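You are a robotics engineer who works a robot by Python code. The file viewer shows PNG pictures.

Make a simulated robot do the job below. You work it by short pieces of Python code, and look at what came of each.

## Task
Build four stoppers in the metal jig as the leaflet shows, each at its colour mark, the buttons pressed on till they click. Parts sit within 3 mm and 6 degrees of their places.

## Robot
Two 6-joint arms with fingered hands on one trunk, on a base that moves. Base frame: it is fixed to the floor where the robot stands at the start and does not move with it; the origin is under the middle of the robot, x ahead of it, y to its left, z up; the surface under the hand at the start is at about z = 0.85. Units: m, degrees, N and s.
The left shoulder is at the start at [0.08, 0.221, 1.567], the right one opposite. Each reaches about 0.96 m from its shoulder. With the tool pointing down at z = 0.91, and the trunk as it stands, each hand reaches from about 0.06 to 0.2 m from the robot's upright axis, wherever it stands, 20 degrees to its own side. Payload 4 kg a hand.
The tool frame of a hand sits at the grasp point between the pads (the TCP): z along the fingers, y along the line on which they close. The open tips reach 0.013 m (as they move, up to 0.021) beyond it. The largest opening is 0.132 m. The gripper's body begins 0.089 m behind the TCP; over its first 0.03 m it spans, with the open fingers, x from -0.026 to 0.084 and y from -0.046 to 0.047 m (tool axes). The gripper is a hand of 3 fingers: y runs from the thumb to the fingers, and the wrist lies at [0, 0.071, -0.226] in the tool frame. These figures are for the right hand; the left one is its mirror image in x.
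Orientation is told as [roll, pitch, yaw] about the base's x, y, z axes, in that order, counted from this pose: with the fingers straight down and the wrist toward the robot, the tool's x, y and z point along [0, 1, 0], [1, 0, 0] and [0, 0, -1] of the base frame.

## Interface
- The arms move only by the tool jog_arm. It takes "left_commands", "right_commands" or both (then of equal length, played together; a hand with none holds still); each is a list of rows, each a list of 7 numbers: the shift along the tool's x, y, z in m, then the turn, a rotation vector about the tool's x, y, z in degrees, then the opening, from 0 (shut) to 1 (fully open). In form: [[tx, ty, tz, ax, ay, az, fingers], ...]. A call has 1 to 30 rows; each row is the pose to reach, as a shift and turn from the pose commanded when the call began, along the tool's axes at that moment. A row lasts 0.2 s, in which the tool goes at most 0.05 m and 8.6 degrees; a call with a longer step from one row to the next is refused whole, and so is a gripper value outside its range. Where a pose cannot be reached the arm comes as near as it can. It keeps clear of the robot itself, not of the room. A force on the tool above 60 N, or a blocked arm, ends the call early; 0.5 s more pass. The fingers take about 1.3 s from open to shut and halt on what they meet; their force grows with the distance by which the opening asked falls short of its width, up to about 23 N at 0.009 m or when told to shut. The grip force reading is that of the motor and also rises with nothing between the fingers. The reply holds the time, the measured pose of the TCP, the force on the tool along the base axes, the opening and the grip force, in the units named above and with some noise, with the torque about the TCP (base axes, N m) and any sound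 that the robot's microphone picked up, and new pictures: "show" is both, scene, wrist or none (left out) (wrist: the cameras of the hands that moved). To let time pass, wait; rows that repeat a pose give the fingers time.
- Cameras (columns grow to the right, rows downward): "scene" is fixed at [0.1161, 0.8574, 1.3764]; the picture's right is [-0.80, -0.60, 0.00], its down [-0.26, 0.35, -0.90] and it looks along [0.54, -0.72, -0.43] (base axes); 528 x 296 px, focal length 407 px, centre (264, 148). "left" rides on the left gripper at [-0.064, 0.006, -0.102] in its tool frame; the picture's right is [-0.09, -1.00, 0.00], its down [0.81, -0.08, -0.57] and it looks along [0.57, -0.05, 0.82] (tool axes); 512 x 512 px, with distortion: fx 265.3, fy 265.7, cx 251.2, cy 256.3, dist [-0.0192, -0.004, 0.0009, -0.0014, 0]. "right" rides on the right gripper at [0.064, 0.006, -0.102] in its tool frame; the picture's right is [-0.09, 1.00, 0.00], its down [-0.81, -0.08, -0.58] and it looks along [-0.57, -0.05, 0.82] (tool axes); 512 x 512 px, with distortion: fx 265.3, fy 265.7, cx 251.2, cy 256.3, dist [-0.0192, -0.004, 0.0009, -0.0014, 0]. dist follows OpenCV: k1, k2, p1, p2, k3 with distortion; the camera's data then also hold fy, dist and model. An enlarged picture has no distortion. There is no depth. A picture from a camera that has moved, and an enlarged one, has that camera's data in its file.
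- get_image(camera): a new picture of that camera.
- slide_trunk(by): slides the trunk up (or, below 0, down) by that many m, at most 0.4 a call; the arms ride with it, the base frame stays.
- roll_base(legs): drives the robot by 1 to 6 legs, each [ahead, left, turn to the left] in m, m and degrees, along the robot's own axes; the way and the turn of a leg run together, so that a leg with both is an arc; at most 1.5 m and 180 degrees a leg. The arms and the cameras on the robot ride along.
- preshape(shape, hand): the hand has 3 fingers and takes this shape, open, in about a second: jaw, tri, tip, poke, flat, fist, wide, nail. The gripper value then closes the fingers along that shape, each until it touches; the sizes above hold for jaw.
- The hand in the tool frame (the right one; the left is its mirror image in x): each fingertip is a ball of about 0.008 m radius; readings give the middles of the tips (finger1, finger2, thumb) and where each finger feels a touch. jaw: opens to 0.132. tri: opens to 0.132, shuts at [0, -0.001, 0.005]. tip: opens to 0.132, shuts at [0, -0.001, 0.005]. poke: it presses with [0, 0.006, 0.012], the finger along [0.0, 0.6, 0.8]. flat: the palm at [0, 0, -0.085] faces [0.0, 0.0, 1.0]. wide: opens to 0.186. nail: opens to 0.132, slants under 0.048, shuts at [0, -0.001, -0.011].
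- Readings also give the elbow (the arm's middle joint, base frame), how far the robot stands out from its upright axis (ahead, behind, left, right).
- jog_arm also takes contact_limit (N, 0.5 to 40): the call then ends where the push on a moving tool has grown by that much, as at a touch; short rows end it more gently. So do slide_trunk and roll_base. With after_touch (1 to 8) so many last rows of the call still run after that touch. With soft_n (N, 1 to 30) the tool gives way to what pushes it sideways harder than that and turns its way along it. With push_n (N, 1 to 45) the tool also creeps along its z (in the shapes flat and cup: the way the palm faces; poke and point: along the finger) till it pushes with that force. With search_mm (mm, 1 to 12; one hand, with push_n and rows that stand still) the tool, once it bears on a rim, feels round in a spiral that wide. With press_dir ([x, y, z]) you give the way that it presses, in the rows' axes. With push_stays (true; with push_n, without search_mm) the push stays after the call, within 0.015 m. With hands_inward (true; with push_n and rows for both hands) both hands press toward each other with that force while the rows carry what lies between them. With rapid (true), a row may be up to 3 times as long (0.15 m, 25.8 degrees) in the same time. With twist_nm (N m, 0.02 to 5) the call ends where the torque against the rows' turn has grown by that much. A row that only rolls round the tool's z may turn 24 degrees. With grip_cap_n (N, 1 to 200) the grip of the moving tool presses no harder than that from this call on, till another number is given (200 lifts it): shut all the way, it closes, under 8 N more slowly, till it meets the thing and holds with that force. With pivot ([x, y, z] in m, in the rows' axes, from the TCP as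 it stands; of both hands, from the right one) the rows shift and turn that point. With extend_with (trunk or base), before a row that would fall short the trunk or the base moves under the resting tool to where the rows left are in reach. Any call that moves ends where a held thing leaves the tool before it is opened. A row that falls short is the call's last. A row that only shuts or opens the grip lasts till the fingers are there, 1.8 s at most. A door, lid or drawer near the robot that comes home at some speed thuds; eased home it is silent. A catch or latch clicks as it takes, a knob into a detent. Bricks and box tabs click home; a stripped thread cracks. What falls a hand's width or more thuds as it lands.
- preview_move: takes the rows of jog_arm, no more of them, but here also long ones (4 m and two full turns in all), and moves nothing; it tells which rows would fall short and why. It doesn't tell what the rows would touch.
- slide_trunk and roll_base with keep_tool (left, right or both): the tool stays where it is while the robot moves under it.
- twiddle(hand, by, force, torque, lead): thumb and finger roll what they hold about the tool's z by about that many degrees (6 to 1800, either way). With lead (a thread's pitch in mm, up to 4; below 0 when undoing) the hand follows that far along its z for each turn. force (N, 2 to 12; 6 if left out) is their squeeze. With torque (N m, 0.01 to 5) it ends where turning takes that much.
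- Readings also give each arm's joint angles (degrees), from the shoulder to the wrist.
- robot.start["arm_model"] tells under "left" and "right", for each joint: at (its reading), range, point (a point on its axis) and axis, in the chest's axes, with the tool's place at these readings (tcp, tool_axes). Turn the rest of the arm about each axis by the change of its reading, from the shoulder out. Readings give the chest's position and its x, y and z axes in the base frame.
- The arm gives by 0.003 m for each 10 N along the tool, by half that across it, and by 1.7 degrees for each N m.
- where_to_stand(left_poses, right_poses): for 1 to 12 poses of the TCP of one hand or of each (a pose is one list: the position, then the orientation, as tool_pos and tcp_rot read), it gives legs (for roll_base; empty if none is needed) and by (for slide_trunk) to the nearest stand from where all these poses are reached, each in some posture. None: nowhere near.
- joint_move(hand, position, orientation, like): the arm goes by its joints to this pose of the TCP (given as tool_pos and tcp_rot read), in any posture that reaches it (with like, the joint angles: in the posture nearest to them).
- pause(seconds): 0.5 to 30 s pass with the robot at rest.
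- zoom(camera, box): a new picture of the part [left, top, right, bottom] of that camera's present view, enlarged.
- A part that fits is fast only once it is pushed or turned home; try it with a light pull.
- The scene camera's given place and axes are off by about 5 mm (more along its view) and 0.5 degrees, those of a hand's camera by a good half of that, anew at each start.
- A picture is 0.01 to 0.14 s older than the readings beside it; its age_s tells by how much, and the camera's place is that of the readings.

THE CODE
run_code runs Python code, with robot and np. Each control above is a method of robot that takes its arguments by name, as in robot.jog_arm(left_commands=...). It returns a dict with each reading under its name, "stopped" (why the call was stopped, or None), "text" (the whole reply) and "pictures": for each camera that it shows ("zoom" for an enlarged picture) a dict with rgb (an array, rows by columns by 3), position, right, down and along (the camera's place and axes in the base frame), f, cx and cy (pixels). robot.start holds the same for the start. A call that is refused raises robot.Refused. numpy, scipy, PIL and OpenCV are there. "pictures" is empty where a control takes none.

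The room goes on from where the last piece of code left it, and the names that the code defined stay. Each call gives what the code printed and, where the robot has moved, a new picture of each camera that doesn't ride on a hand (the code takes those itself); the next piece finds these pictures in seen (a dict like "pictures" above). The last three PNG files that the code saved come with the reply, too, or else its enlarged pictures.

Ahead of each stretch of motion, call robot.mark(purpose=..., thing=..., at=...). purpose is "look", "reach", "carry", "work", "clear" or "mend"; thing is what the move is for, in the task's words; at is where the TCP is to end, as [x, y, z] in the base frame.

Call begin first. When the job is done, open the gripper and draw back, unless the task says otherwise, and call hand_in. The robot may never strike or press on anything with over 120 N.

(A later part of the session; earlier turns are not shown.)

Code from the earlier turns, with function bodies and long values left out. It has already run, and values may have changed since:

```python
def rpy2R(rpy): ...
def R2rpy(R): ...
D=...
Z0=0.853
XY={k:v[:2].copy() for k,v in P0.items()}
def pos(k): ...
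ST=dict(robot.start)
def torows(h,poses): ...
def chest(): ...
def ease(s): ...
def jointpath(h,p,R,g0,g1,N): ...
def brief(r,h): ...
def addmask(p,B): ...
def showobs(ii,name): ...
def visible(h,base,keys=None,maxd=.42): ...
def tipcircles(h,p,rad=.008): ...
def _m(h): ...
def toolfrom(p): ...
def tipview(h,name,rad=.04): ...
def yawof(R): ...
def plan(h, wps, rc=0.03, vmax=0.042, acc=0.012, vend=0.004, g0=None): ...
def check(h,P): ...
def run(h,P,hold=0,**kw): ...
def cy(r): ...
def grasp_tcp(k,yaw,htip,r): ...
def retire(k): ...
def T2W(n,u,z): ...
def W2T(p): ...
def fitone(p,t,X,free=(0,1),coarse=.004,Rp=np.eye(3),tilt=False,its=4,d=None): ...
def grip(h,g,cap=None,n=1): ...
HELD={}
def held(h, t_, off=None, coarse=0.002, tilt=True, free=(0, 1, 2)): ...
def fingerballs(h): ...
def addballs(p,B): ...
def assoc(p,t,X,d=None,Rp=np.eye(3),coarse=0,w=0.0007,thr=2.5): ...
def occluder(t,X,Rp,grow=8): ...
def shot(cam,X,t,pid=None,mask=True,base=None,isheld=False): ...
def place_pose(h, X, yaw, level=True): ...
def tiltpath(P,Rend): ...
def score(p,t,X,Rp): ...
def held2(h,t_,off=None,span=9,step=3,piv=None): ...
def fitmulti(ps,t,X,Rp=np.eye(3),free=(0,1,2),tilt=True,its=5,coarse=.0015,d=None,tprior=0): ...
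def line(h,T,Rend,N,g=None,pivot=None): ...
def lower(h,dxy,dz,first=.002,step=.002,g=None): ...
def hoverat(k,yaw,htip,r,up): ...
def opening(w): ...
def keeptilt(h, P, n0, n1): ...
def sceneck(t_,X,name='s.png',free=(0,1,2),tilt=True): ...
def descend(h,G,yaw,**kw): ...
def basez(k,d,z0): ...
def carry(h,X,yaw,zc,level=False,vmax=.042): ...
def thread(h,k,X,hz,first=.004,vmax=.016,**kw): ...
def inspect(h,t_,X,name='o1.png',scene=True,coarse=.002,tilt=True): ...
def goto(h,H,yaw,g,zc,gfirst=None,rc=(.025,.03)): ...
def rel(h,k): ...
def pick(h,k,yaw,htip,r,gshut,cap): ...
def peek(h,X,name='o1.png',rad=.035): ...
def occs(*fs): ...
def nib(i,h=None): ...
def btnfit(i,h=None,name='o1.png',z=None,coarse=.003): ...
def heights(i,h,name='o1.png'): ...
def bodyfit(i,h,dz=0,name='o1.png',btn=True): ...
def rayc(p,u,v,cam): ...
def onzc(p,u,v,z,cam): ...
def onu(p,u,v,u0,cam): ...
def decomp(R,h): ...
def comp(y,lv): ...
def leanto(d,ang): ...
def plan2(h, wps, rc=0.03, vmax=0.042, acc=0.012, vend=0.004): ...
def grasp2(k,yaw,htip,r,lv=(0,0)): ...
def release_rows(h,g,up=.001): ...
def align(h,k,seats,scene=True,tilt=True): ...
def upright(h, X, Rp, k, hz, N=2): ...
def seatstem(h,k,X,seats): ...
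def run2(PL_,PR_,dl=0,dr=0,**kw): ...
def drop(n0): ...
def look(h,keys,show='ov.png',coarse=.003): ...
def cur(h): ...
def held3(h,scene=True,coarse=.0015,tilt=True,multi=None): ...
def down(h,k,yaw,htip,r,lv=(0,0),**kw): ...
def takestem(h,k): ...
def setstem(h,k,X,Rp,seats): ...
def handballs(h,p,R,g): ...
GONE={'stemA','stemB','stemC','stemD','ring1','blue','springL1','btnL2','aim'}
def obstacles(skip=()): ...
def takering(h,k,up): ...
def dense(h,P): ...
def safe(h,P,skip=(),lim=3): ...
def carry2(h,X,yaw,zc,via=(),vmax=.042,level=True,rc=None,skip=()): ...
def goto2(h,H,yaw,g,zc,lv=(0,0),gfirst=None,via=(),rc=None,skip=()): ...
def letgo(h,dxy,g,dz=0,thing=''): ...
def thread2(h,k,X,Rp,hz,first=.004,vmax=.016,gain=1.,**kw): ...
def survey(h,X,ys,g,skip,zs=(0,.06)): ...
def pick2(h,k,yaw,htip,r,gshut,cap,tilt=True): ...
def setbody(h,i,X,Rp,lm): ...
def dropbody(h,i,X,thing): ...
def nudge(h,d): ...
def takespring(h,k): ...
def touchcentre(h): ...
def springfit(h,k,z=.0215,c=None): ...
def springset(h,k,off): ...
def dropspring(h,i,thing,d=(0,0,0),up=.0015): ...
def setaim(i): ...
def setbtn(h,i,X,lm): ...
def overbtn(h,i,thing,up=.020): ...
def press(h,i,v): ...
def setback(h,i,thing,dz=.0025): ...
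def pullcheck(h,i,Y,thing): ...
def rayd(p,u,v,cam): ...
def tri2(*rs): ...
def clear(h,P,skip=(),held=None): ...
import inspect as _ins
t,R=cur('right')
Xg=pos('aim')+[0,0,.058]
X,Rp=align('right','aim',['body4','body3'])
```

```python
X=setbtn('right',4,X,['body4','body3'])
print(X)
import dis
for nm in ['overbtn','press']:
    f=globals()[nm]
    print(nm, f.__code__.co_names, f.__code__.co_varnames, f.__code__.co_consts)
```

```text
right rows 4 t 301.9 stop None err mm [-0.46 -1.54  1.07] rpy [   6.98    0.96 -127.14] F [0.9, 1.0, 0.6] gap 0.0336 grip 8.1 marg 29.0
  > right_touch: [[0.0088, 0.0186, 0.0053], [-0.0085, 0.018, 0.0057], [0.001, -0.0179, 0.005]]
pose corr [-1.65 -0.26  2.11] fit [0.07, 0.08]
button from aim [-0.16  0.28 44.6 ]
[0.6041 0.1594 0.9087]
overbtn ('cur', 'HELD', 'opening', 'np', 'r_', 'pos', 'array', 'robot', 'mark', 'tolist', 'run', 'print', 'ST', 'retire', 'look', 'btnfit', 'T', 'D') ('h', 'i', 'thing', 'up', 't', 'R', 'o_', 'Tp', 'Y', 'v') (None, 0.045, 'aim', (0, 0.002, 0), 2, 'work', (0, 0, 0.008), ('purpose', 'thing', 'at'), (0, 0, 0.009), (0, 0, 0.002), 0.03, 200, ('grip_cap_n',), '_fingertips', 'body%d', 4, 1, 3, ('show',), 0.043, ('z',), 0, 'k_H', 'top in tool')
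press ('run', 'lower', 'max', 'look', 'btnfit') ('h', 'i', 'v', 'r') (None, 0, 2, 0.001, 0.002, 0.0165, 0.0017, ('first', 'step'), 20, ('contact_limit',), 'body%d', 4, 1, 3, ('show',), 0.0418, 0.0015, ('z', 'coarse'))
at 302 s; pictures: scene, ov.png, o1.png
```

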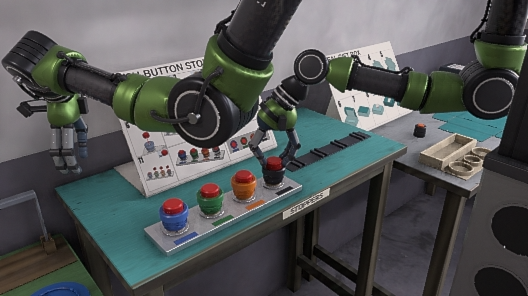

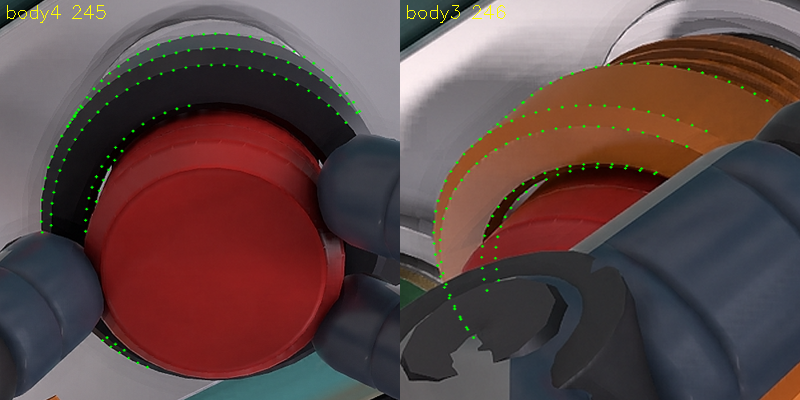

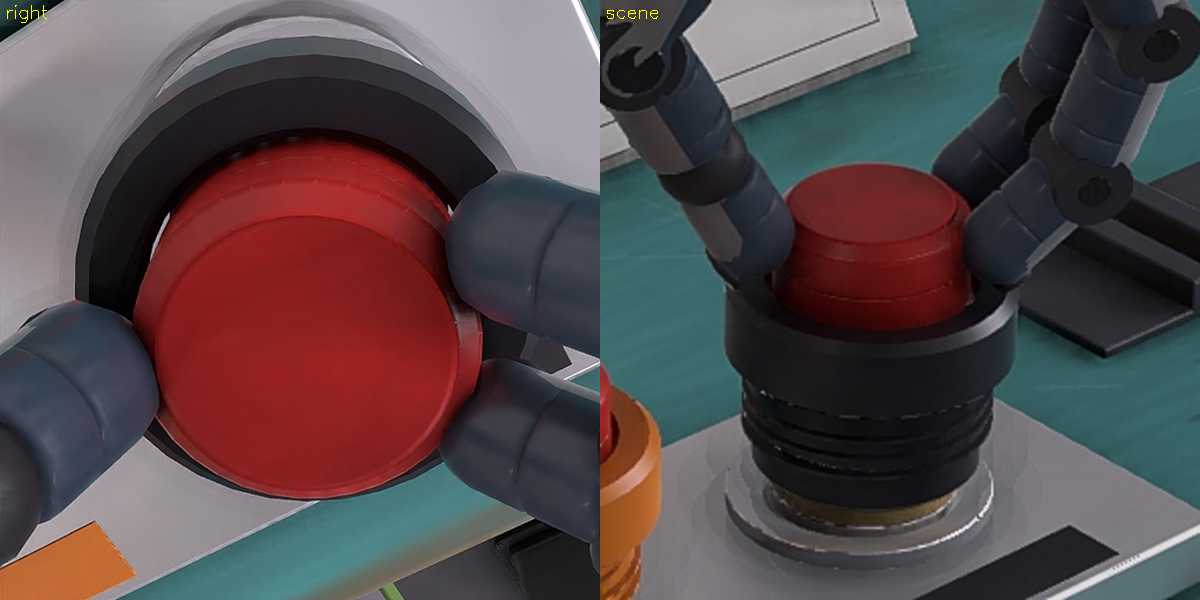

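```python
dis.dis(overbtn)
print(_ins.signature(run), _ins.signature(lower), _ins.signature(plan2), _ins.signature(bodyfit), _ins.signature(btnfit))
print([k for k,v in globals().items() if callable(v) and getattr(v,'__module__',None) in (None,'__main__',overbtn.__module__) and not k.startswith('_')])
```

```text
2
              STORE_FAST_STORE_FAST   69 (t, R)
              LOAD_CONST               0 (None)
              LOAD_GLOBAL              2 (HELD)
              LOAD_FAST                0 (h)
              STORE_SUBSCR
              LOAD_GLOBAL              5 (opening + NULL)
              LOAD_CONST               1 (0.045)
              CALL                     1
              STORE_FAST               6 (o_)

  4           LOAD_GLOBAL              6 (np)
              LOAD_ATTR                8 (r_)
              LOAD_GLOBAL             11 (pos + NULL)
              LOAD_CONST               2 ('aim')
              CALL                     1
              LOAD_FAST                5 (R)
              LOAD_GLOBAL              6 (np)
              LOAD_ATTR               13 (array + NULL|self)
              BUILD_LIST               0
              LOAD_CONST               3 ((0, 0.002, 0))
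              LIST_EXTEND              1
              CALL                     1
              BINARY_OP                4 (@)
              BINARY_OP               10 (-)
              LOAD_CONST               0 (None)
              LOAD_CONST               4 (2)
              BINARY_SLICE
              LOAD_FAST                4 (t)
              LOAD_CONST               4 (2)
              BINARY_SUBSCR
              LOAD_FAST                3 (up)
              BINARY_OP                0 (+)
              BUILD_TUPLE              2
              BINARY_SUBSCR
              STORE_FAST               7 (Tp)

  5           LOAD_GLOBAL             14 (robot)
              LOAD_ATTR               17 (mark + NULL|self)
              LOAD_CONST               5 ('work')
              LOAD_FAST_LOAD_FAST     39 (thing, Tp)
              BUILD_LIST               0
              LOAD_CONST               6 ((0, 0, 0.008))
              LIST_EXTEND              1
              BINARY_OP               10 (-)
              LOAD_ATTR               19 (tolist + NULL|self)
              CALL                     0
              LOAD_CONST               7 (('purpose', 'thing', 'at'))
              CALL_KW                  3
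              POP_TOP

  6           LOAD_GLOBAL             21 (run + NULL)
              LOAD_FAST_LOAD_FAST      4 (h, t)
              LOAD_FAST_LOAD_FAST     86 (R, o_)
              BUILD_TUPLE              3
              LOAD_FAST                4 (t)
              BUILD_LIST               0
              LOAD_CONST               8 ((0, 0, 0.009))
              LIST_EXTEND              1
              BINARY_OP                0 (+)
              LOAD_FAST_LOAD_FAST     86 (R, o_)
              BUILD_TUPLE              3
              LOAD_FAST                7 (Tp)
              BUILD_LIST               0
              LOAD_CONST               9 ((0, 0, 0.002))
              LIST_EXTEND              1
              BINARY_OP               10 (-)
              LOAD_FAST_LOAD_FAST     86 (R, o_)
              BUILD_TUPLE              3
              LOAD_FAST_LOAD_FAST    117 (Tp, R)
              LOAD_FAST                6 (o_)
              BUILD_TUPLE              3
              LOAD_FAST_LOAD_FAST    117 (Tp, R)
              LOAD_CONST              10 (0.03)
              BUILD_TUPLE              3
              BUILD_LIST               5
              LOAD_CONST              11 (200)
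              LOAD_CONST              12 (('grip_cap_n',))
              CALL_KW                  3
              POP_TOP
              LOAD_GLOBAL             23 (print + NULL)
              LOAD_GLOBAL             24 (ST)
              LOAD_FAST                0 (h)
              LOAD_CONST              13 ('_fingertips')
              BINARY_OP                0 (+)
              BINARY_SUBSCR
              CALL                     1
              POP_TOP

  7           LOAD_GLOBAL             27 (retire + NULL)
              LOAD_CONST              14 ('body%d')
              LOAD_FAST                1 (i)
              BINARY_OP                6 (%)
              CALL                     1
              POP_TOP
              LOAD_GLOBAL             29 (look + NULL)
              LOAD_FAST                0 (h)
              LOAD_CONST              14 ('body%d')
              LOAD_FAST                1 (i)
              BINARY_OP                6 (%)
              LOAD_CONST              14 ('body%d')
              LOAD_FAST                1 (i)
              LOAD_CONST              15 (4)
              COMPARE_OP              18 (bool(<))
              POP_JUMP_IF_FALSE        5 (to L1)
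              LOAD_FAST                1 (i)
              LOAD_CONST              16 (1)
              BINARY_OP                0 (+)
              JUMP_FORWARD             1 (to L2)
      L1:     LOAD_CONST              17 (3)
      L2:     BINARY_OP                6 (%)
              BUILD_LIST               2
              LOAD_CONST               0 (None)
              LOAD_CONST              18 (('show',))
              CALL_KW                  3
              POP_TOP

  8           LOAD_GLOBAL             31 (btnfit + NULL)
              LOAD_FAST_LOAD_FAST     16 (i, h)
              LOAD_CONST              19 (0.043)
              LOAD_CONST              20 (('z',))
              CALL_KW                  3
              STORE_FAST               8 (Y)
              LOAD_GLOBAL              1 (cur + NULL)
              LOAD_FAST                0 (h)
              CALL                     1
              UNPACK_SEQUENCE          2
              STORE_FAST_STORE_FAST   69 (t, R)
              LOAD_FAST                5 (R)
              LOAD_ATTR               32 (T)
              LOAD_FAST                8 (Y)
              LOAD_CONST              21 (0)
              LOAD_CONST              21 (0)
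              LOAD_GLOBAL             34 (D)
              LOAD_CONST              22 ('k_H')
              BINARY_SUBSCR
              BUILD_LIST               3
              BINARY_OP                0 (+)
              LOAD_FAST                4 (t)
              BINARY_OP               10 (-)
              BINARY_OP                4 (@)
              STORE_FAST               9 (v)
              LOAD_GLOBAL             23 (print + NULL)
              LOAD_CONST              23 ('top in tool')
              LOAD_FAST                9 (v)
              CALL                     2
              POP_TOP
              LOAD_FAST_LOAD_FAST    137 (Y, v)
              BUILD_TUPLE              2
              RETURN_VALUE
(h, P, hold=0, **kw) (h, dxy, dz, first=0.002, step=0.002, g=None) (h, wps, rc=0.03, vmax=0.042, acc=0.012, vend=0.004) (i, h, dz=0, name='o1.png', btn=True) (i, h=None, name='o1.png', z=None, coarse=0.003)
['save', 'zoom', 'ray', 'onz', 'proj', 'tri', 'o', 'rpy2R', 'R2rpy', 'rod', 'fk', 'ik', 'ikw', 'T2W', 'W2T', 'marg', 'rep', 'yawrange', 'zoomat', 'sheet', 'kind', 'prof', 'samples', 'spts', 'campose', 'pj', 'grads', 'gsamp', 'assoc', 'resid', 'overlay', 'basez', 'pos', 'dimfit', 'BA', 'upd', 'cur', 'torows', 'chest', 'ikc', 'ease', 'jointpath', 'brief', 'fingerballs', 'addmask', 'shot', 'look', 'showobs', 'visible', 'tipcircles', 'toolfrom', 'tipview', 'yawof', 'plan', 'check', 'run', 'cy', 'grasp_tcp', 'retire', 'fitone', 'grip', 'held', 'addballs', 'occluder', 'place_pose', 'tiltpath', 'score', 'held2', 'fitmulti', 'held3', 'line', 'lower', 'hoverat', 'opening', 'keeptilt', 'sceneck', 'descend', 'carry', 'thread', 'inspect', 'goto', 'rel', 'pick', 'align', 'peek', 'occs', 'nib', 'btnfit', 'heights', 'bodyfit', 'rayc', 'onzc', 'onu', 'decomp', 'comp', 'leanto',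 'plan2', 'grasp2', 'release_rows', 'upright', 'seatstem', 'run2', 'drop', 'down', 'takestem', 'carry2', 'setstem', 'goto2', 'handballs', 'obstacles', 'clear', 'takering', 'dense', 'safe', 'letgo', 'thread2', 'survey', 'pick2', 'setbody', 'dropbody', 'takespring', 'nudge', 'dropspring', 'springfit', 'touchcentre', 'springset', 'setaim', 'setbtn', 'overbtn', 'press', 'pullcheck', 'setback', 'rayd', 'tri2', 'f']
at 302 s; pictures: none, as the robot has not moved
```

```python
h='right';i=4
t,R=cur(h);HELD[h]=None;o_=opening(0.045)
print(R2rpy(R))
rp=np.array(R2rpy(R),float)
R1=rpy2R([rp[0]*.5,rp[1]*.5,rp[2]]);R0=rpy2R([0,0,rp[2]])
assert np.degrees(np.arccos((np.trace(R0.T@R)-1)/2))<9
Tp=np.r_[(pos('aim')-R0@np.array([0,.002,0]))[:2],t[2]+.021]
print(t,Tp,Tp-t)
robot.mark(purpose='work',thing='fourth button',at=(Tp-[0,0,.008]).tolist())
run(h,[(t,R,o_),(t+[0,0,.009],R,o_),(Tp-[0,0,.002],R1,o_),(Tp,R0,o_),(Tp,R0,.03)],grip_cap_n=200)
print(ST[h+'_fingertips'])
retire('body4');look(h,['body4','body3'],show=None)
Y=btnfit(i,h,z=.043);t,R=cur(h)
v=R.T@(Y+[0,0,D['k_H']]-t);print('top in tool',v)
```

```text
[   6.9768    0.9631 -127.1434]
[0.6026 0.1606 0.9298] [0.6055 0.1607 0.9508] [0.0029 0.0001 0.021 ]
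right rows 5 t 305.9 stop None err mm [-1.04 -0.35 -0.57] rpy [   0.15    0.16 -127.19] F [-0.1, -0.6, -0.3] gap 0.0052 grip 0.0 marg 28.7
[[0.0109, 0.0077, 0.0057], [-0.0119, 0.0075, 0.0043], [0.0006, -0.0113, 0.0026]]
pose corr [-0.7  -0.26 -0.15] fit [0.05, 0.06]
button 4 from seat mm [-0.26 -0.46 42.84] tilt [ 0.9 -0.4] med 0.06 [48, 92]
top in tool [-0.0006  0.0004  0.0239]
at 306 s; pictures: scene, o1.png
```

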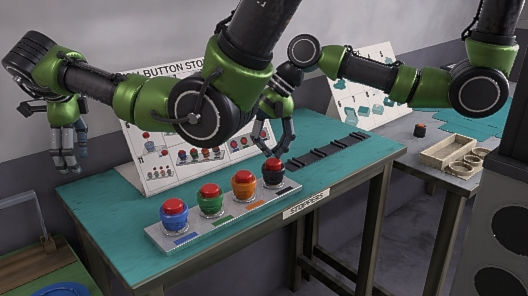

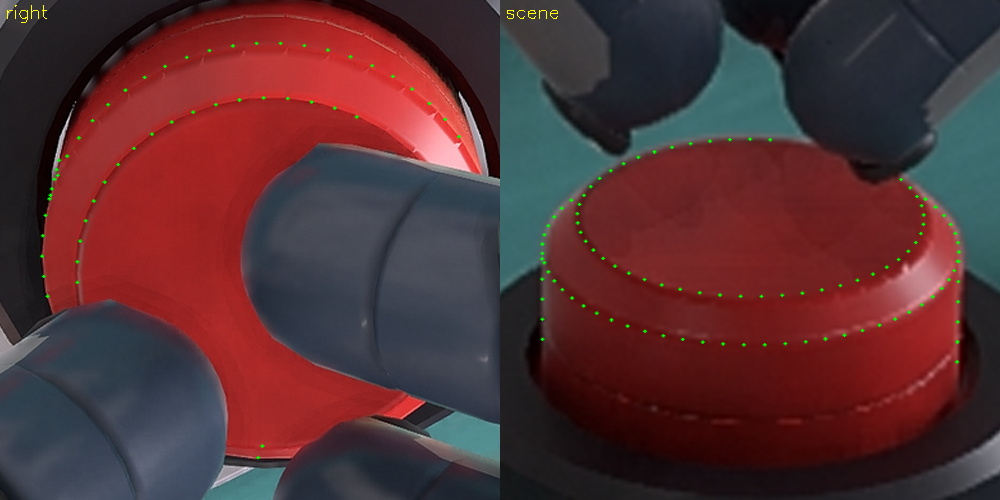

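```python
Y=press('right',4,v)
print(ST['text'][-900:] if 'text' in ST else '')
```

```text
right rows 12 t 308.9 stop stopped in row 12 (right hand): the force on the tool changed by as much as was asked; the commanded pose now lies on the row's line, as far along as the tool got err mm [ 2.41  2.22 12.5 ] rpy [   0.09    0.53 -127.21] F [-0.9, -0.4, 3.8] gap 0.0034 grip 0.0 marg 29.3
  > right_touch: [[0.0095, 0.009, 0.0151], [-0.0112, 0.0086, 0.0156], [-0.0019, -0.0126, 0.0149]]
  > heard: snap
pose corr [-0.27  0.83 -0.46] fit [0.05]
button 4 from seat mm [ 0.44  0.18 41.29] tilt [2.  0.5] med 0.065 [37, 52]
3.8]
right_wrist_torque: [0.01, 0.05, 0.0]
right_finger_gap: 0.0034
right_grip_force: 0.0
right_shape: jaw
right_fingertips: [[0.0123, 0.0099, 0.0049], [-0.0125, 0.0094, 0.0046], [0.0003, -0.0107, 0.0039]]
right_touch: [[0.0095, 0.009, 0.0151], [-0.0112, 0.0086, 0.0156], [-0.0019, -0.0126, 0.0149]]
right_joint angles: [-30.2, -3.7, 0.0, 104.7, 23.5, -67.6, 142.9]
right_elbow: [0.2316, -0.0037, 1.1402]
right joints allow a turn about the tool's z of: [20.0, -80.0]
trunk travel left (down, up): [-0.769, 0.071]
robot x, y, heading: [0.185, 0.2257, -12.0]
stands out: [0.673, 0.29, 0.509, 0.318]
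chest position: [0.192, 0.225, 1.5161]
chest axes: [[0.978, -0.2085, -0.0021], [0.2085, 0.978, -0.0008], [0.0022, 0.0004, 1.0]]
heard: snap
stopped in row 12 (right hand): the force on the tool changed by as much as was asked; the commanded pose now lies on the row's line, as far along as the tool got
at 309 s; pictures: scene, o1.png
```

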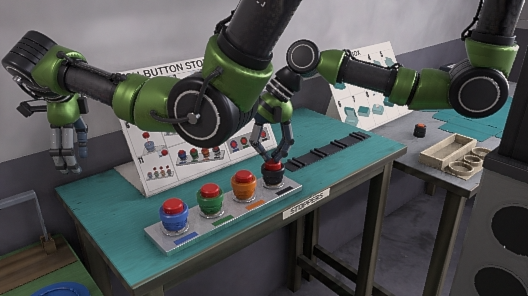

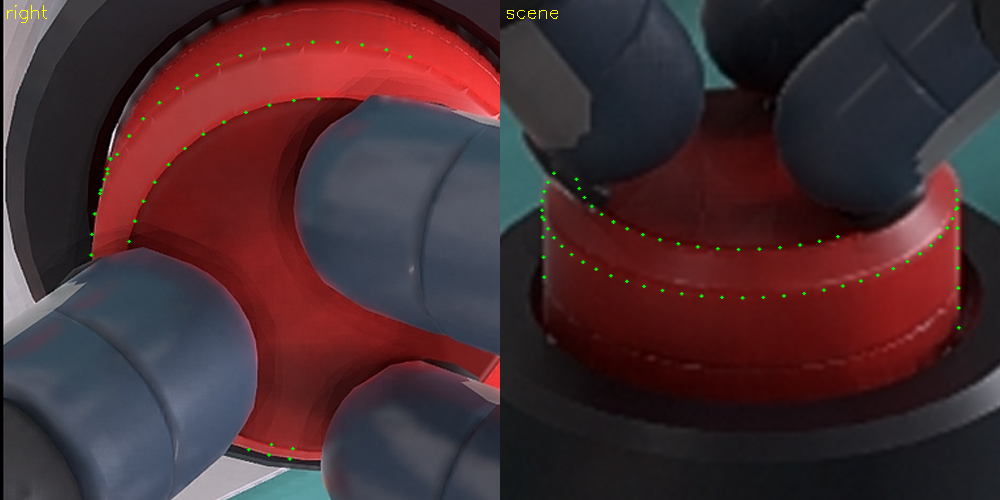

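```python
r=pullcheck('right',4,pos('body4'),'fourth button')
```

```text
right rows 5 t 310.7 stop None err mm [-3.26 -1.8  -1.48] rpy [  -0.02   -1.65 -126.85] F [-0.4, 0.3, 0.2] gap 0.0472 grip 0.0 marg 28.4
pose corr [-0.65  0.29 -1.  ] fit [0.05, 0.04]
button 4 from seat mm [-0.21 -0.06 41.74] tilt [ 0.9 -0.9] med 0.068 [121, 97]
grip point in tool [ 0.948  -3.1885  4.2164]
gap 0.0342 ['right_touch: [[0.0075, 0.0202, 0.006], [-0.0077, 0.0194, 0.0059], [0.0013, -0.0177, 0.0033]]']
body z off mm 0.46 0.209
[0.1, 0.6, 0.0] []
body z off mm 2.41 0.141
pose corr [ 0.49  1.36 -0.32] fit [0.05, 0.07]
body 4 from seat mm [-0.15 -0.33 10.78] tilt [-0.4 -0.7] med 0.048
at 313 s; pictures: scene, o2.png, o1.png
```

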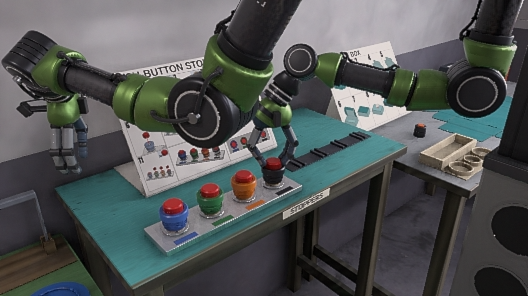

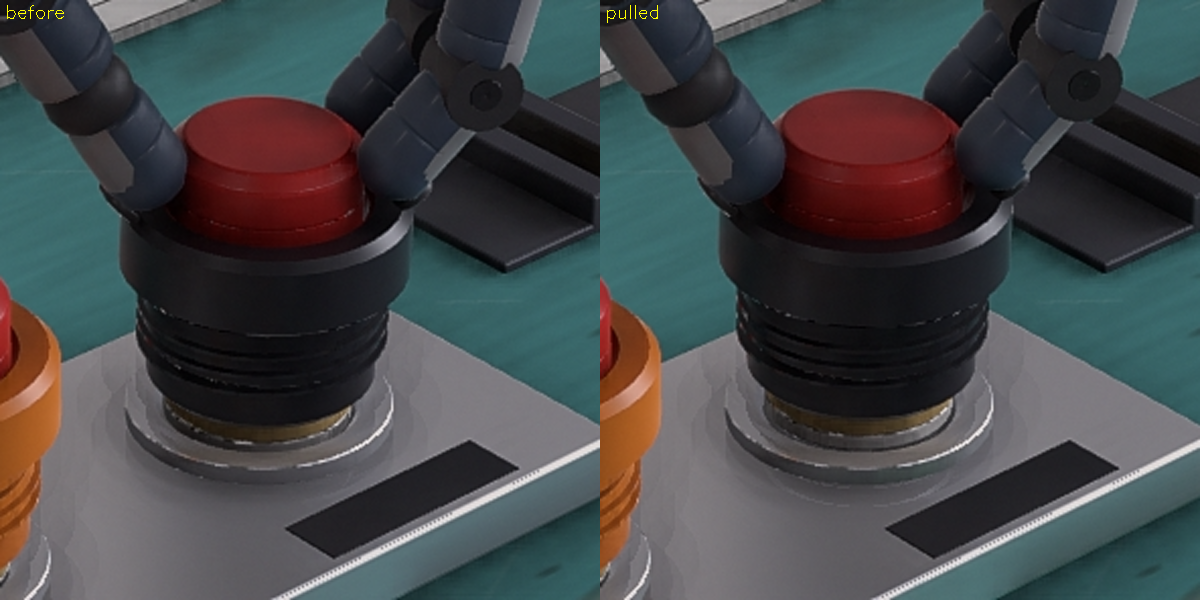

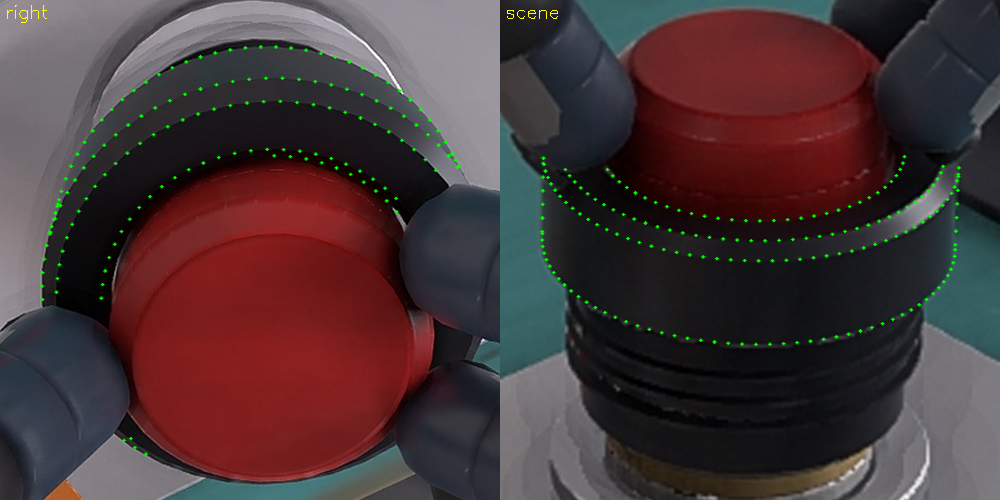

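```python
r=setback('right',4,'black stopper',.0024)
print(cur('right')[0],W2T(cur('right')[0]),R2rpy(cur('right')[1]),ST['right_finger_gap'])
```

```text
right rows 2 t 313.6 stop None err mm [-1.3   0.37  0.85] rpy [  -0.08   -1.61 -126.95] F [-0.2, -0.9, -0.5] gap 0.0332 grip 5.4 marg 29.4
  > right_touch: [[0.0081, 0.0199, 0.0057], [-0.0075, 0.0188, 0.0057], [0.0011, -0.0178, 0.0053]]
right t 314.7 stop None F [0.2, -0.7, -0.7] gap 0.0453 grip 0.1 tips [[0.0113, 0.0317, 0.006], [-0.0122, 0.0316, 0.0056], [0.0008, -0.0325, 0.0044]]
pose corr [ 0.28 -0.12 -0.23] fit [0.05, 0.04]
body 4 from seat mm [-0.33 -0.7   8.66] tilt [0.  0.1] med 0.042
button 4 from seat mm [-0.12 -0.31 41.7 ] tilt [ 1. -1.] med 0.063 [119, 103]
[0.6044 0.1597 0.9288] [0.558  0.2819 0.9288] [   0.0097   -1.5915 -126.8281] 0.0453
at 315 s; pictures: scene, o2.png, o1.png
```

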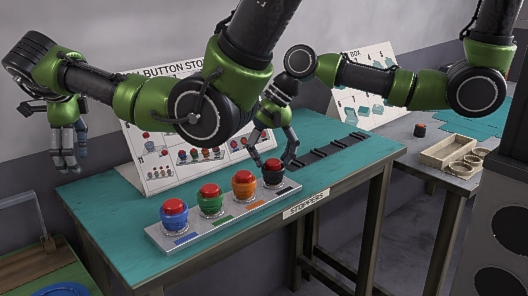

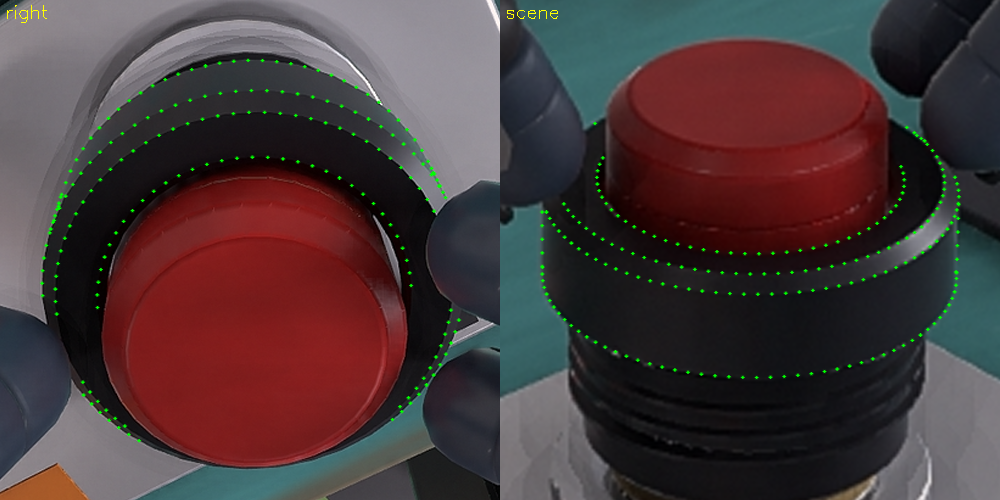

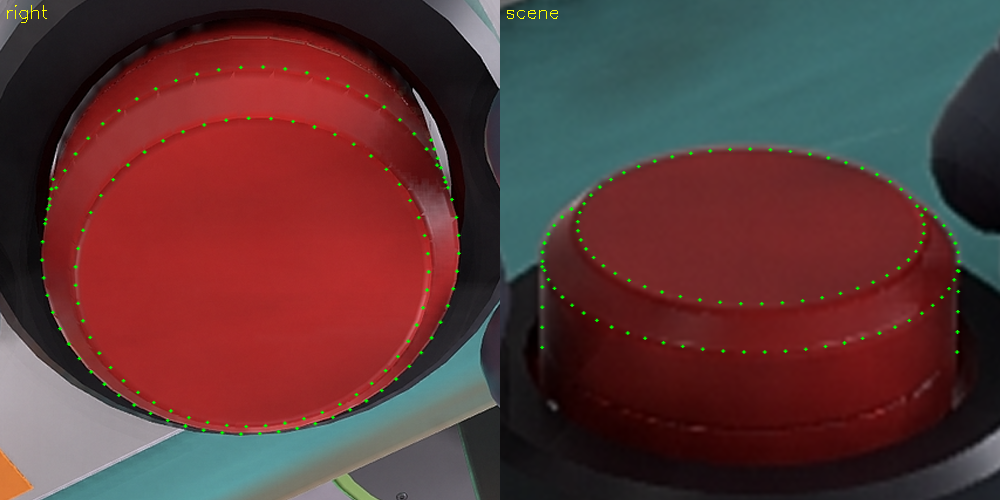

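```python
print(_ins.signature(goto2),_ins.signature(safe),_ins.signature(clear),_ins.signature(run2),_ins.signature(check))
t,R=cur('right')
goal=T2W(.53,.14,1.02)
P=plan2('right',[(t+[0,0,.07],-127,opening(.047),(0,0)),(goal,-140,.5,(0,0))],rc=.03)
for p in P: print(np.round(W2T(p[0]),4),np.round(R2rpy(p[1]),1),round(p[2],3))
try: print(clear('right',P,skip=['stem4','body4','btn4']))
except Exception as e: print('clear',e)
rows=torows('right',P) if True else None
print(robot.preview_move(right_commands=rows)['text'][:600])
```

```text
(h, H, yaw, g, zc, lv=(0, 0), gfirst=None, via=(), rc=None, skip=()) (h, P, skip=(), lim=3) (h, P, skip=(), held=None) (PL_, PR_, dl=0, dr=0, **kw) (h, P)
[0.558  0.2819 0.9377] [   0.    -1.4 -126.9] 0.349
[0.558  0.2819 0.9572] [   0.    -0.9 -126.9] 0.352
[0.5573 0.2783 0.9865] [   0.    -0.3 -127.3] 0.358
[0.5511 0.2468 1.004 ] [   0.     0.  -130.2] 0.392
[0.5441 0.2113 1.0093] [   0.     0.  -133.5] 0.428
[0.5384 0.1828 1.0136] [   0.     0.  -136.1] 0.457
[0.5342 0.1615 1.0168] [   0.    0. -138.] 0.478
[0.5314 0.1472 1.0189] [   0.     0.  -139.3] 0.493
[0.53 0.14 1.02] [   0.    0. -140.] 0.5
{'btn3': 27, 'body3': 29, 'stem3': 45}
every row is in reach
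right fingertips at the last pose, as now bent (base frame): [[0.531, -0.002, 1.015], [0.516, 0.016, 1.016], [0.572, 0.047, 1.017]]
at 315 s; pictures: scene
```

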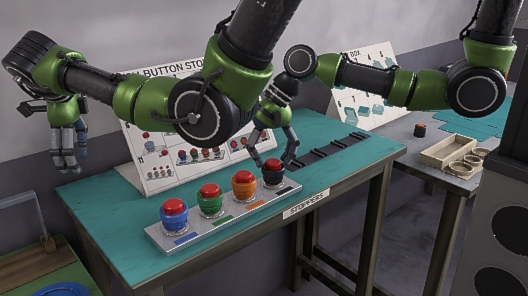

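```python
robot.mark(purpose='clear',thing='black stopper',at=[float(v) for v in goal])
run('right',P)
for i in (1,2,3,4):
    try:
        bodyfit(i,None,name='tmp.png'); 
    except Exception as e: print('body',i,e)
    try:
        btnfit(i,None,name='tmp.png',z=.0417)
    except Exception as e: print('btn',i,e)
from PIL import Image
z1=robot.zoom(camera='scene',box=[135,145,315,260])['pictures']['zoom']['rgb']
z2=robot.zoom(camera='scene',box=[110,55,290,200])['pictures']['zoom']['rgb']
z3=robot.zoom(camera='scene',box=[260,55,500,200])['pictures']['zoom']['rgb']
for n,z in (('f1.png',z1),('f2.png',z2),('f3.png',z3)):
    im=Image.fromarray(z); im=im.resize((im.width*2,im.height*2),Image.LANCZOS); im.save(n)
```

```text
right rows 9 t 317.0 stop None err mm [-0.72 -0.33 -1.11] rpy [   0.01    0.08 -140.1 ] F [0.2, 0.3, 0.3] gap 0.0651 grip 0.0 marg 19.5
body 1 from seat mm [-1.1   0.07  8.6 ] tilt [ 0.2 -0.1] med 0.076
button 1 from seat mm [-1.66 -0.86 42.35] tilt [0. 0.] med 0.213 [70]
body 2 from seat mm [0.39 1.51 8.6 ] tilt [ 0.1 -0.1] med 0.077
button 2 from seat mm [ 0.41  1.31 41.75] tilt [0. 0.] med 0.154 [98]
body 3 from seat mm [-0.12  0.16  8.6 ] tilt [-0. -0.] med 0.076
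button 3 from seat mm [-0.27  0.13 41.71] tilt [0. 0.] med 0.114 [100]
body 4 from seat mm [-0.15 -0.68  8.6 ] tilt [0. 0.] med 0.091
button 4 from seat mm [-0.33 -0.7  41.74] tilt [0. 0.] med 0.237 [103]
at 317 s; pictures: scene, f1.png, f2.png, f3.png
```

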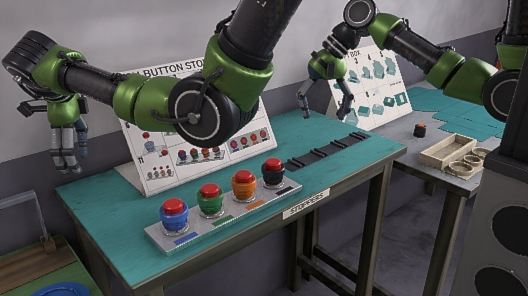

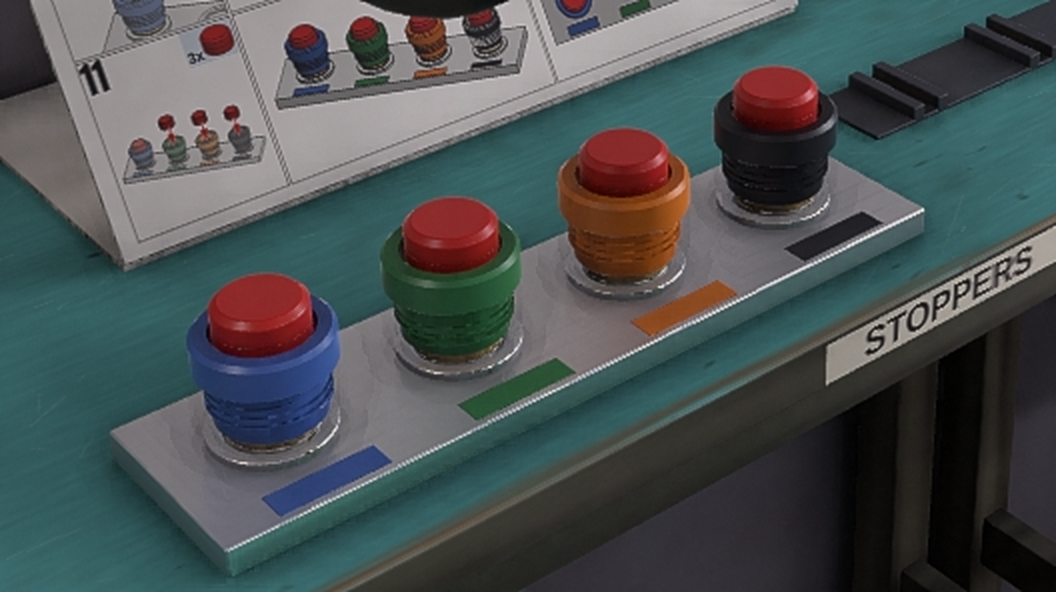

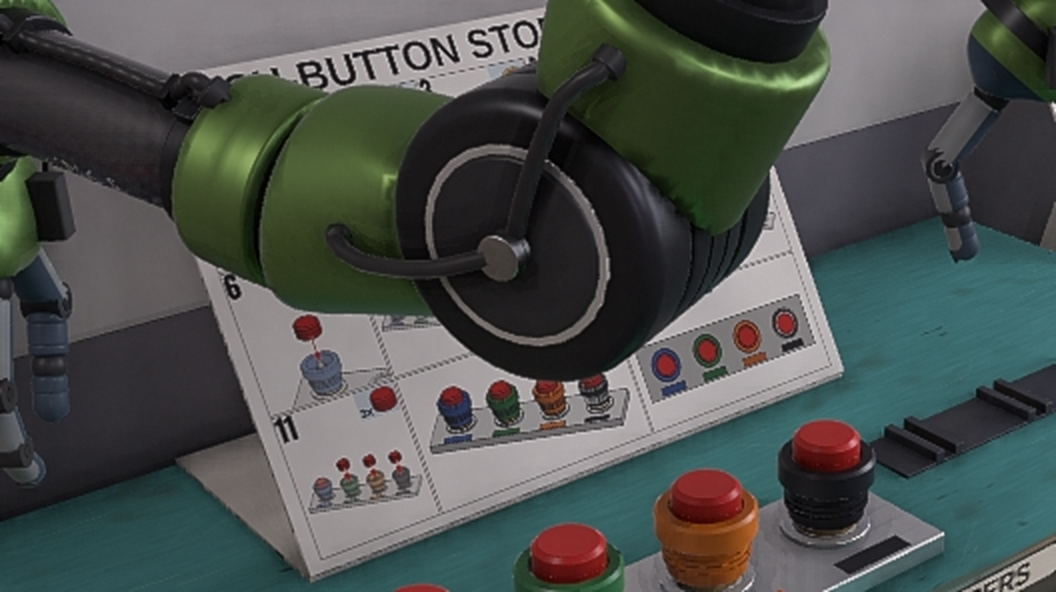

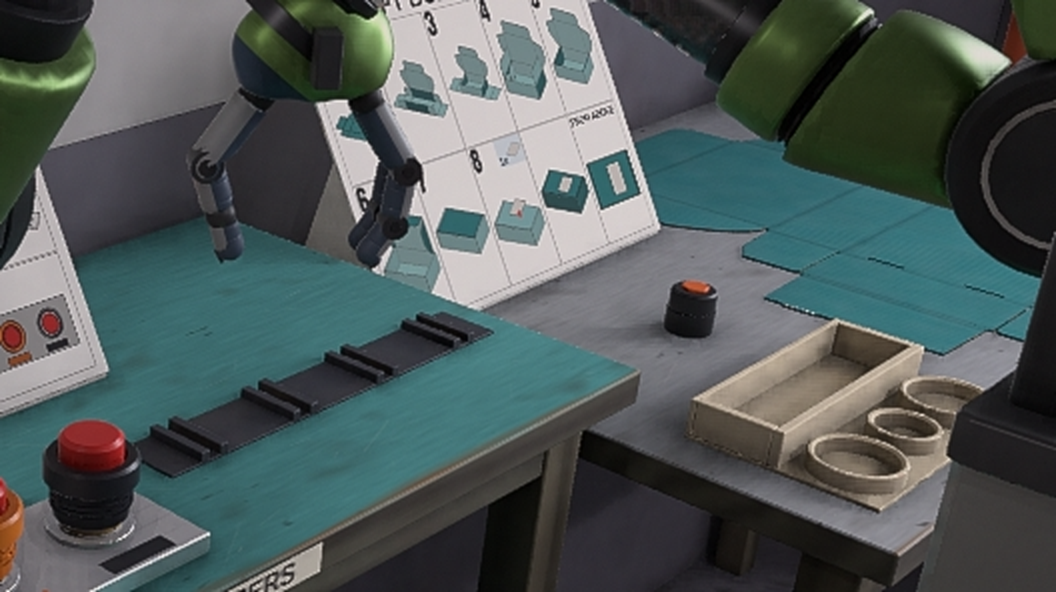

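```python
for k in range(3):
    bodyfit(1,None,name='tmp.png')
    btnfit(1,None,name='b1.png',z=.0417,coarse=.0015)
ims=[]
for c in ((174,213),(210,197),(244,183),(273,170)):
    z=robot.zoom(camera='scene',box=[c[0]-26,c[1]-24,c[0]+26,c[1]+28])['pictures']['zoom']['rgb']
    ims.append(np.array(Image.fromarray(z).resize((400,400),Image.LANCZOS)))
Image.fromarray(np.hstack(ims)).save('f1.png')
```

```text
body 1 from seat mm [-1.1   0.09  8.6 ] tilt [ 0.2 -0.1] med 0.076
button 1 from seat mm [-1.66 -0.86 42.3 ] tilt [0. 0.] med 0.21 [68]
body 1 from seat mm [-1.07  0.09  8.6 ] tilt [ 0.2 -0.1] med 0.076
button 1 from seat mm [-1.66 -0.86 42.29] tilt [0. 0.] med 0.2 [67]
body 1 from seat mm [-1.09  0.1   8.6 ] tilt [ 0.2 -0.1] med 0.08
button 1 from seat mm [-1.66 -0.86 42.32] tilt [0. 0.] med 0.21 [69]
at 317 s; pictures: tmp.png, b1.png, f1.png
```

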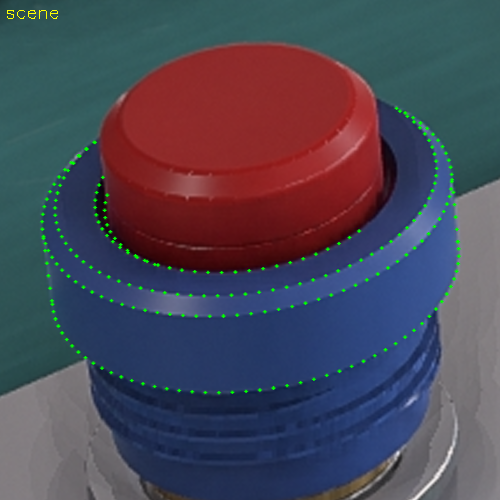

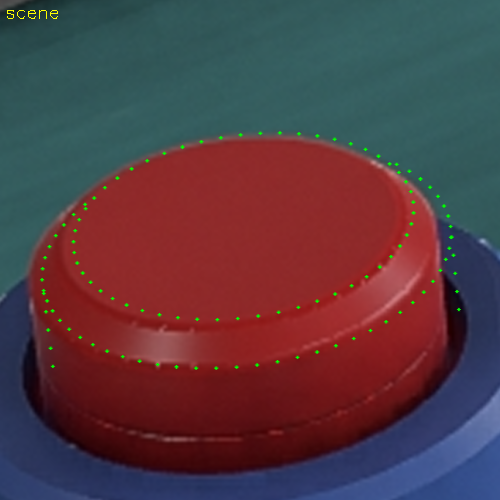

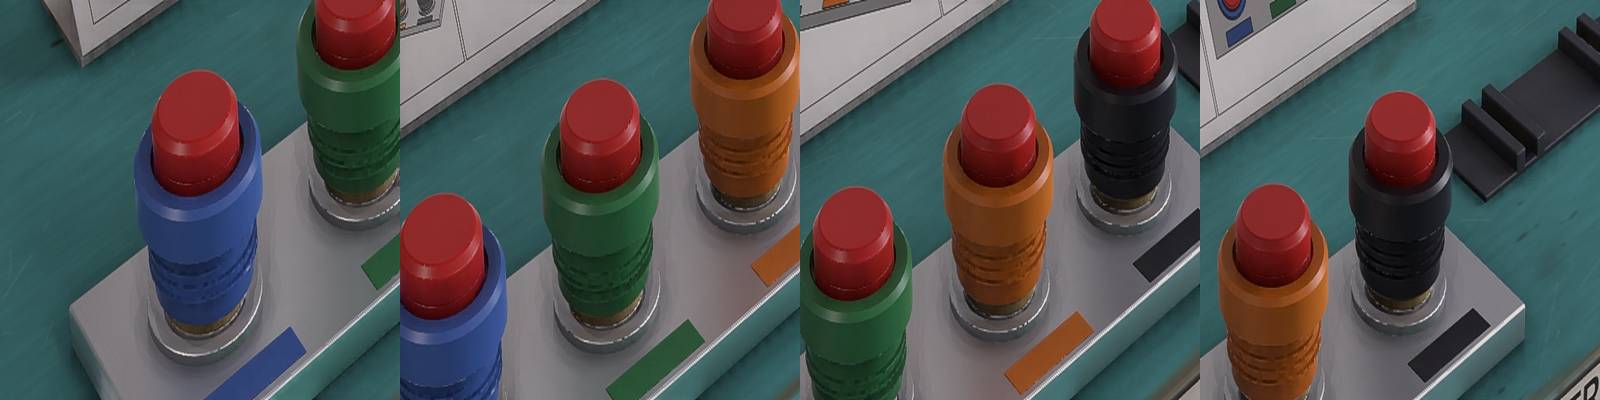

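```python
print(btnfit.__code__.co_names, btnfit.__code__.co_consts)
print({k:XY[k] for k in XY if k.endswith('1')})
b=bodyfit(1,None,name='tmp.png'); print(b)
Xb=b[0] if isinstance(b,tuple) else b
old=np.array(XY['body1']).copy()
XY['body1']=np.array(Xb[:2])
btnfit(1,None,name='b1.png',z=.0417)
```

```text
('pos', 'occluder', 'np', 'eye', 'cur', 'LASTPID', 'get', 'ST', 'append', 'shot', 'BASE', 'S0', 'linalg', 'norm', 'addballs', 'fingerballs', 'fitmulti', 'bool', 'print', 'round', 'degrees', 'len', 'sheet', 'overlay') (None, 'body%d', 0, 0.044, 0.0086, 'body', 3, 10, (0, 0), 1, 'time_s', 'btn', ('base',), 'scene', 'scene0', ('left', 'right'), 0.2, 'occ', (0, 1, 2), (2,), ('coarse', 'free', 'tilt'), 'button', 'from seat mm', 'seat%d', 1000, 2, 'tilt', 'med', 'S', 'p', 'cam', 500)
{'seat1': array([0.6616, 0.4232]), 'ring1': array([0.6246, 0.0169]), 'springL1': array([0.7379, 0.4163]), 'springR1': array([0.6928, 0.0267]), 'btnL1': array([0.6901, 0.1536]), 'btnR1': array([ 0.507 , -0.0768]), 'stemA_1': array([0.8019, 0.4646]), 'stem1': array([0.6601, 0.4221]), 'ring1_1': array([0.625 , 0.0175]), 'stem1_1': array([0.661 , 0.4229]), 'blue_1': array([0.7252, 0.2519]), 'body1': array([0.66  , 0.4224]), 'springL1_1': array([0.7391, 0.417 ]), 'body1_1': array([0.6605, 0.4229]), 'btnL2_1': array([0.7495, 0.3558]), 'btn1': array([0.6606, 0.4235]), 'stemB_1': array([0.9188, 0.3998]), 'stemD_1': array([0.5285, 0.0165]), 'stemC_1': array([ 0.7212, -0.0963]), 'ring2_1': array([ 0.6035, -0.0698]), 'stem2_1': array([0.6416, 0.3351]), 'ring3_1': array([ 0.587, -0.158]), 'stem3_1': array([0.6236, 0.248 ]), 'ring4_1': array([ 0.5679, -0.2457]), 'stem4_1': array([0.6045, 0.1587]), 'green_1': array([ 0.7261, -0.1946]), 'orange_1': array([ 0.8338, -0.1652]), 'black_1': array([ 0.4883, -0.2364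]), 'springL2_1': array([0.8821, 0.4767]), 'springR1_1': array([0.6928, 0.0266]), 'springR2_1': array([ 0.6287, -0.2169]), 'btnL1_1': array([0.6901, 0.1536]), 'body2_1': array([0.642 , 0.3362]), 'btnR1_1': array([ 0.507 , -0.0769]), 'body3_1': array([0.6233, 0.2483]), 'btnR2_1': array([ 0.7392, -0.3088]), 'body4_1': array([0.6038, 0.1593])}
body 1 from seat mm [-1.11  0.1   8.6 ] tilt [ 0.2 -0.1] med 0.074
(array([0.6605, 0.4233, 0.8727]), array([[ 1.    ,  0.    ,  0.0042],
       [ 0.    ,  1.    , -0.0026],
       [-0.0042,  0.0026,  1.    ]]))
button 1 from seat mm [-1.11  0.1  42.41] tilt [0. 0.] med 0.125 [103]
at 317 s; pictures: tmp.png, b1.png
```

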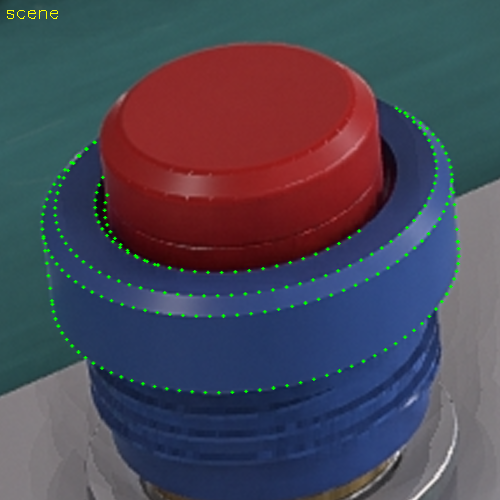

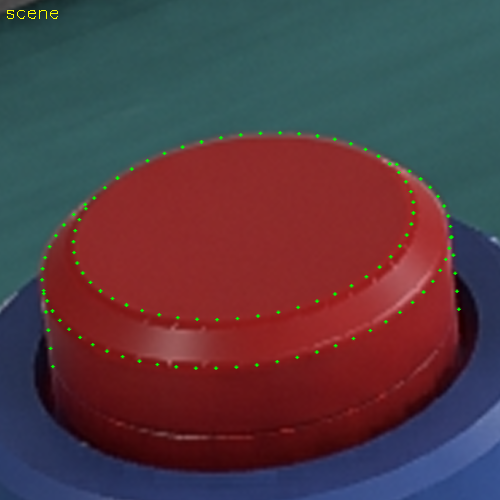

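```python
ims=[]
for c in ('left','right'):
    p=robot.get_image(camera=c)['pictures'][c]
    im=p['rgb'].copy()
    for i in (1,2,3,4):
        Xw=pos('seat%d'%i)+[0,0,.055]
        d=Xw-np.array(p['position']);z=d@np.array(p['along'])
        u=p['cx']+p['f']*(d@np.array(p['right']))/z;v_=p['cy']+p['f']*(d@np.array(p['down']))/z
        print(c,i,round(z,3),round(u),round(v_))
    ims.append(im)
Image.fromarray(np.hstack(ims)).save('f1.png')
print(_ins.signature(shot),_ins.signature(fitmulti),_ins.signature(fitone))
```

```text
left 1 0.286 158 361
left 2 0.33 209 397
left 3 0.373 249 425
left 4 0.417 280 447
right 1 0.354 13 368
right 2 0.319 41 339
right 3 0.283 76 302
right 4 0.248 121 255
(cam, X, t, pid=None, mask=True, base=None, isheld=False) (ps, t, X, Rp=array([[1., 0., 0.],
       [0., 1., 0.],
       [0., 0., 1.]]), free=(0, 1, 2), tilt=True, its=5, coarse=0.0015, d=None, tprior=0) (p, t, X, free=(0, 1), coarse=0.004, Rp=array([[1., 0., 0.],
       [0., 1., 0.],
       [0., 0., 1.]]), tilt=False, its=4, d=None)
at 317 s; pictures: f1.png
```

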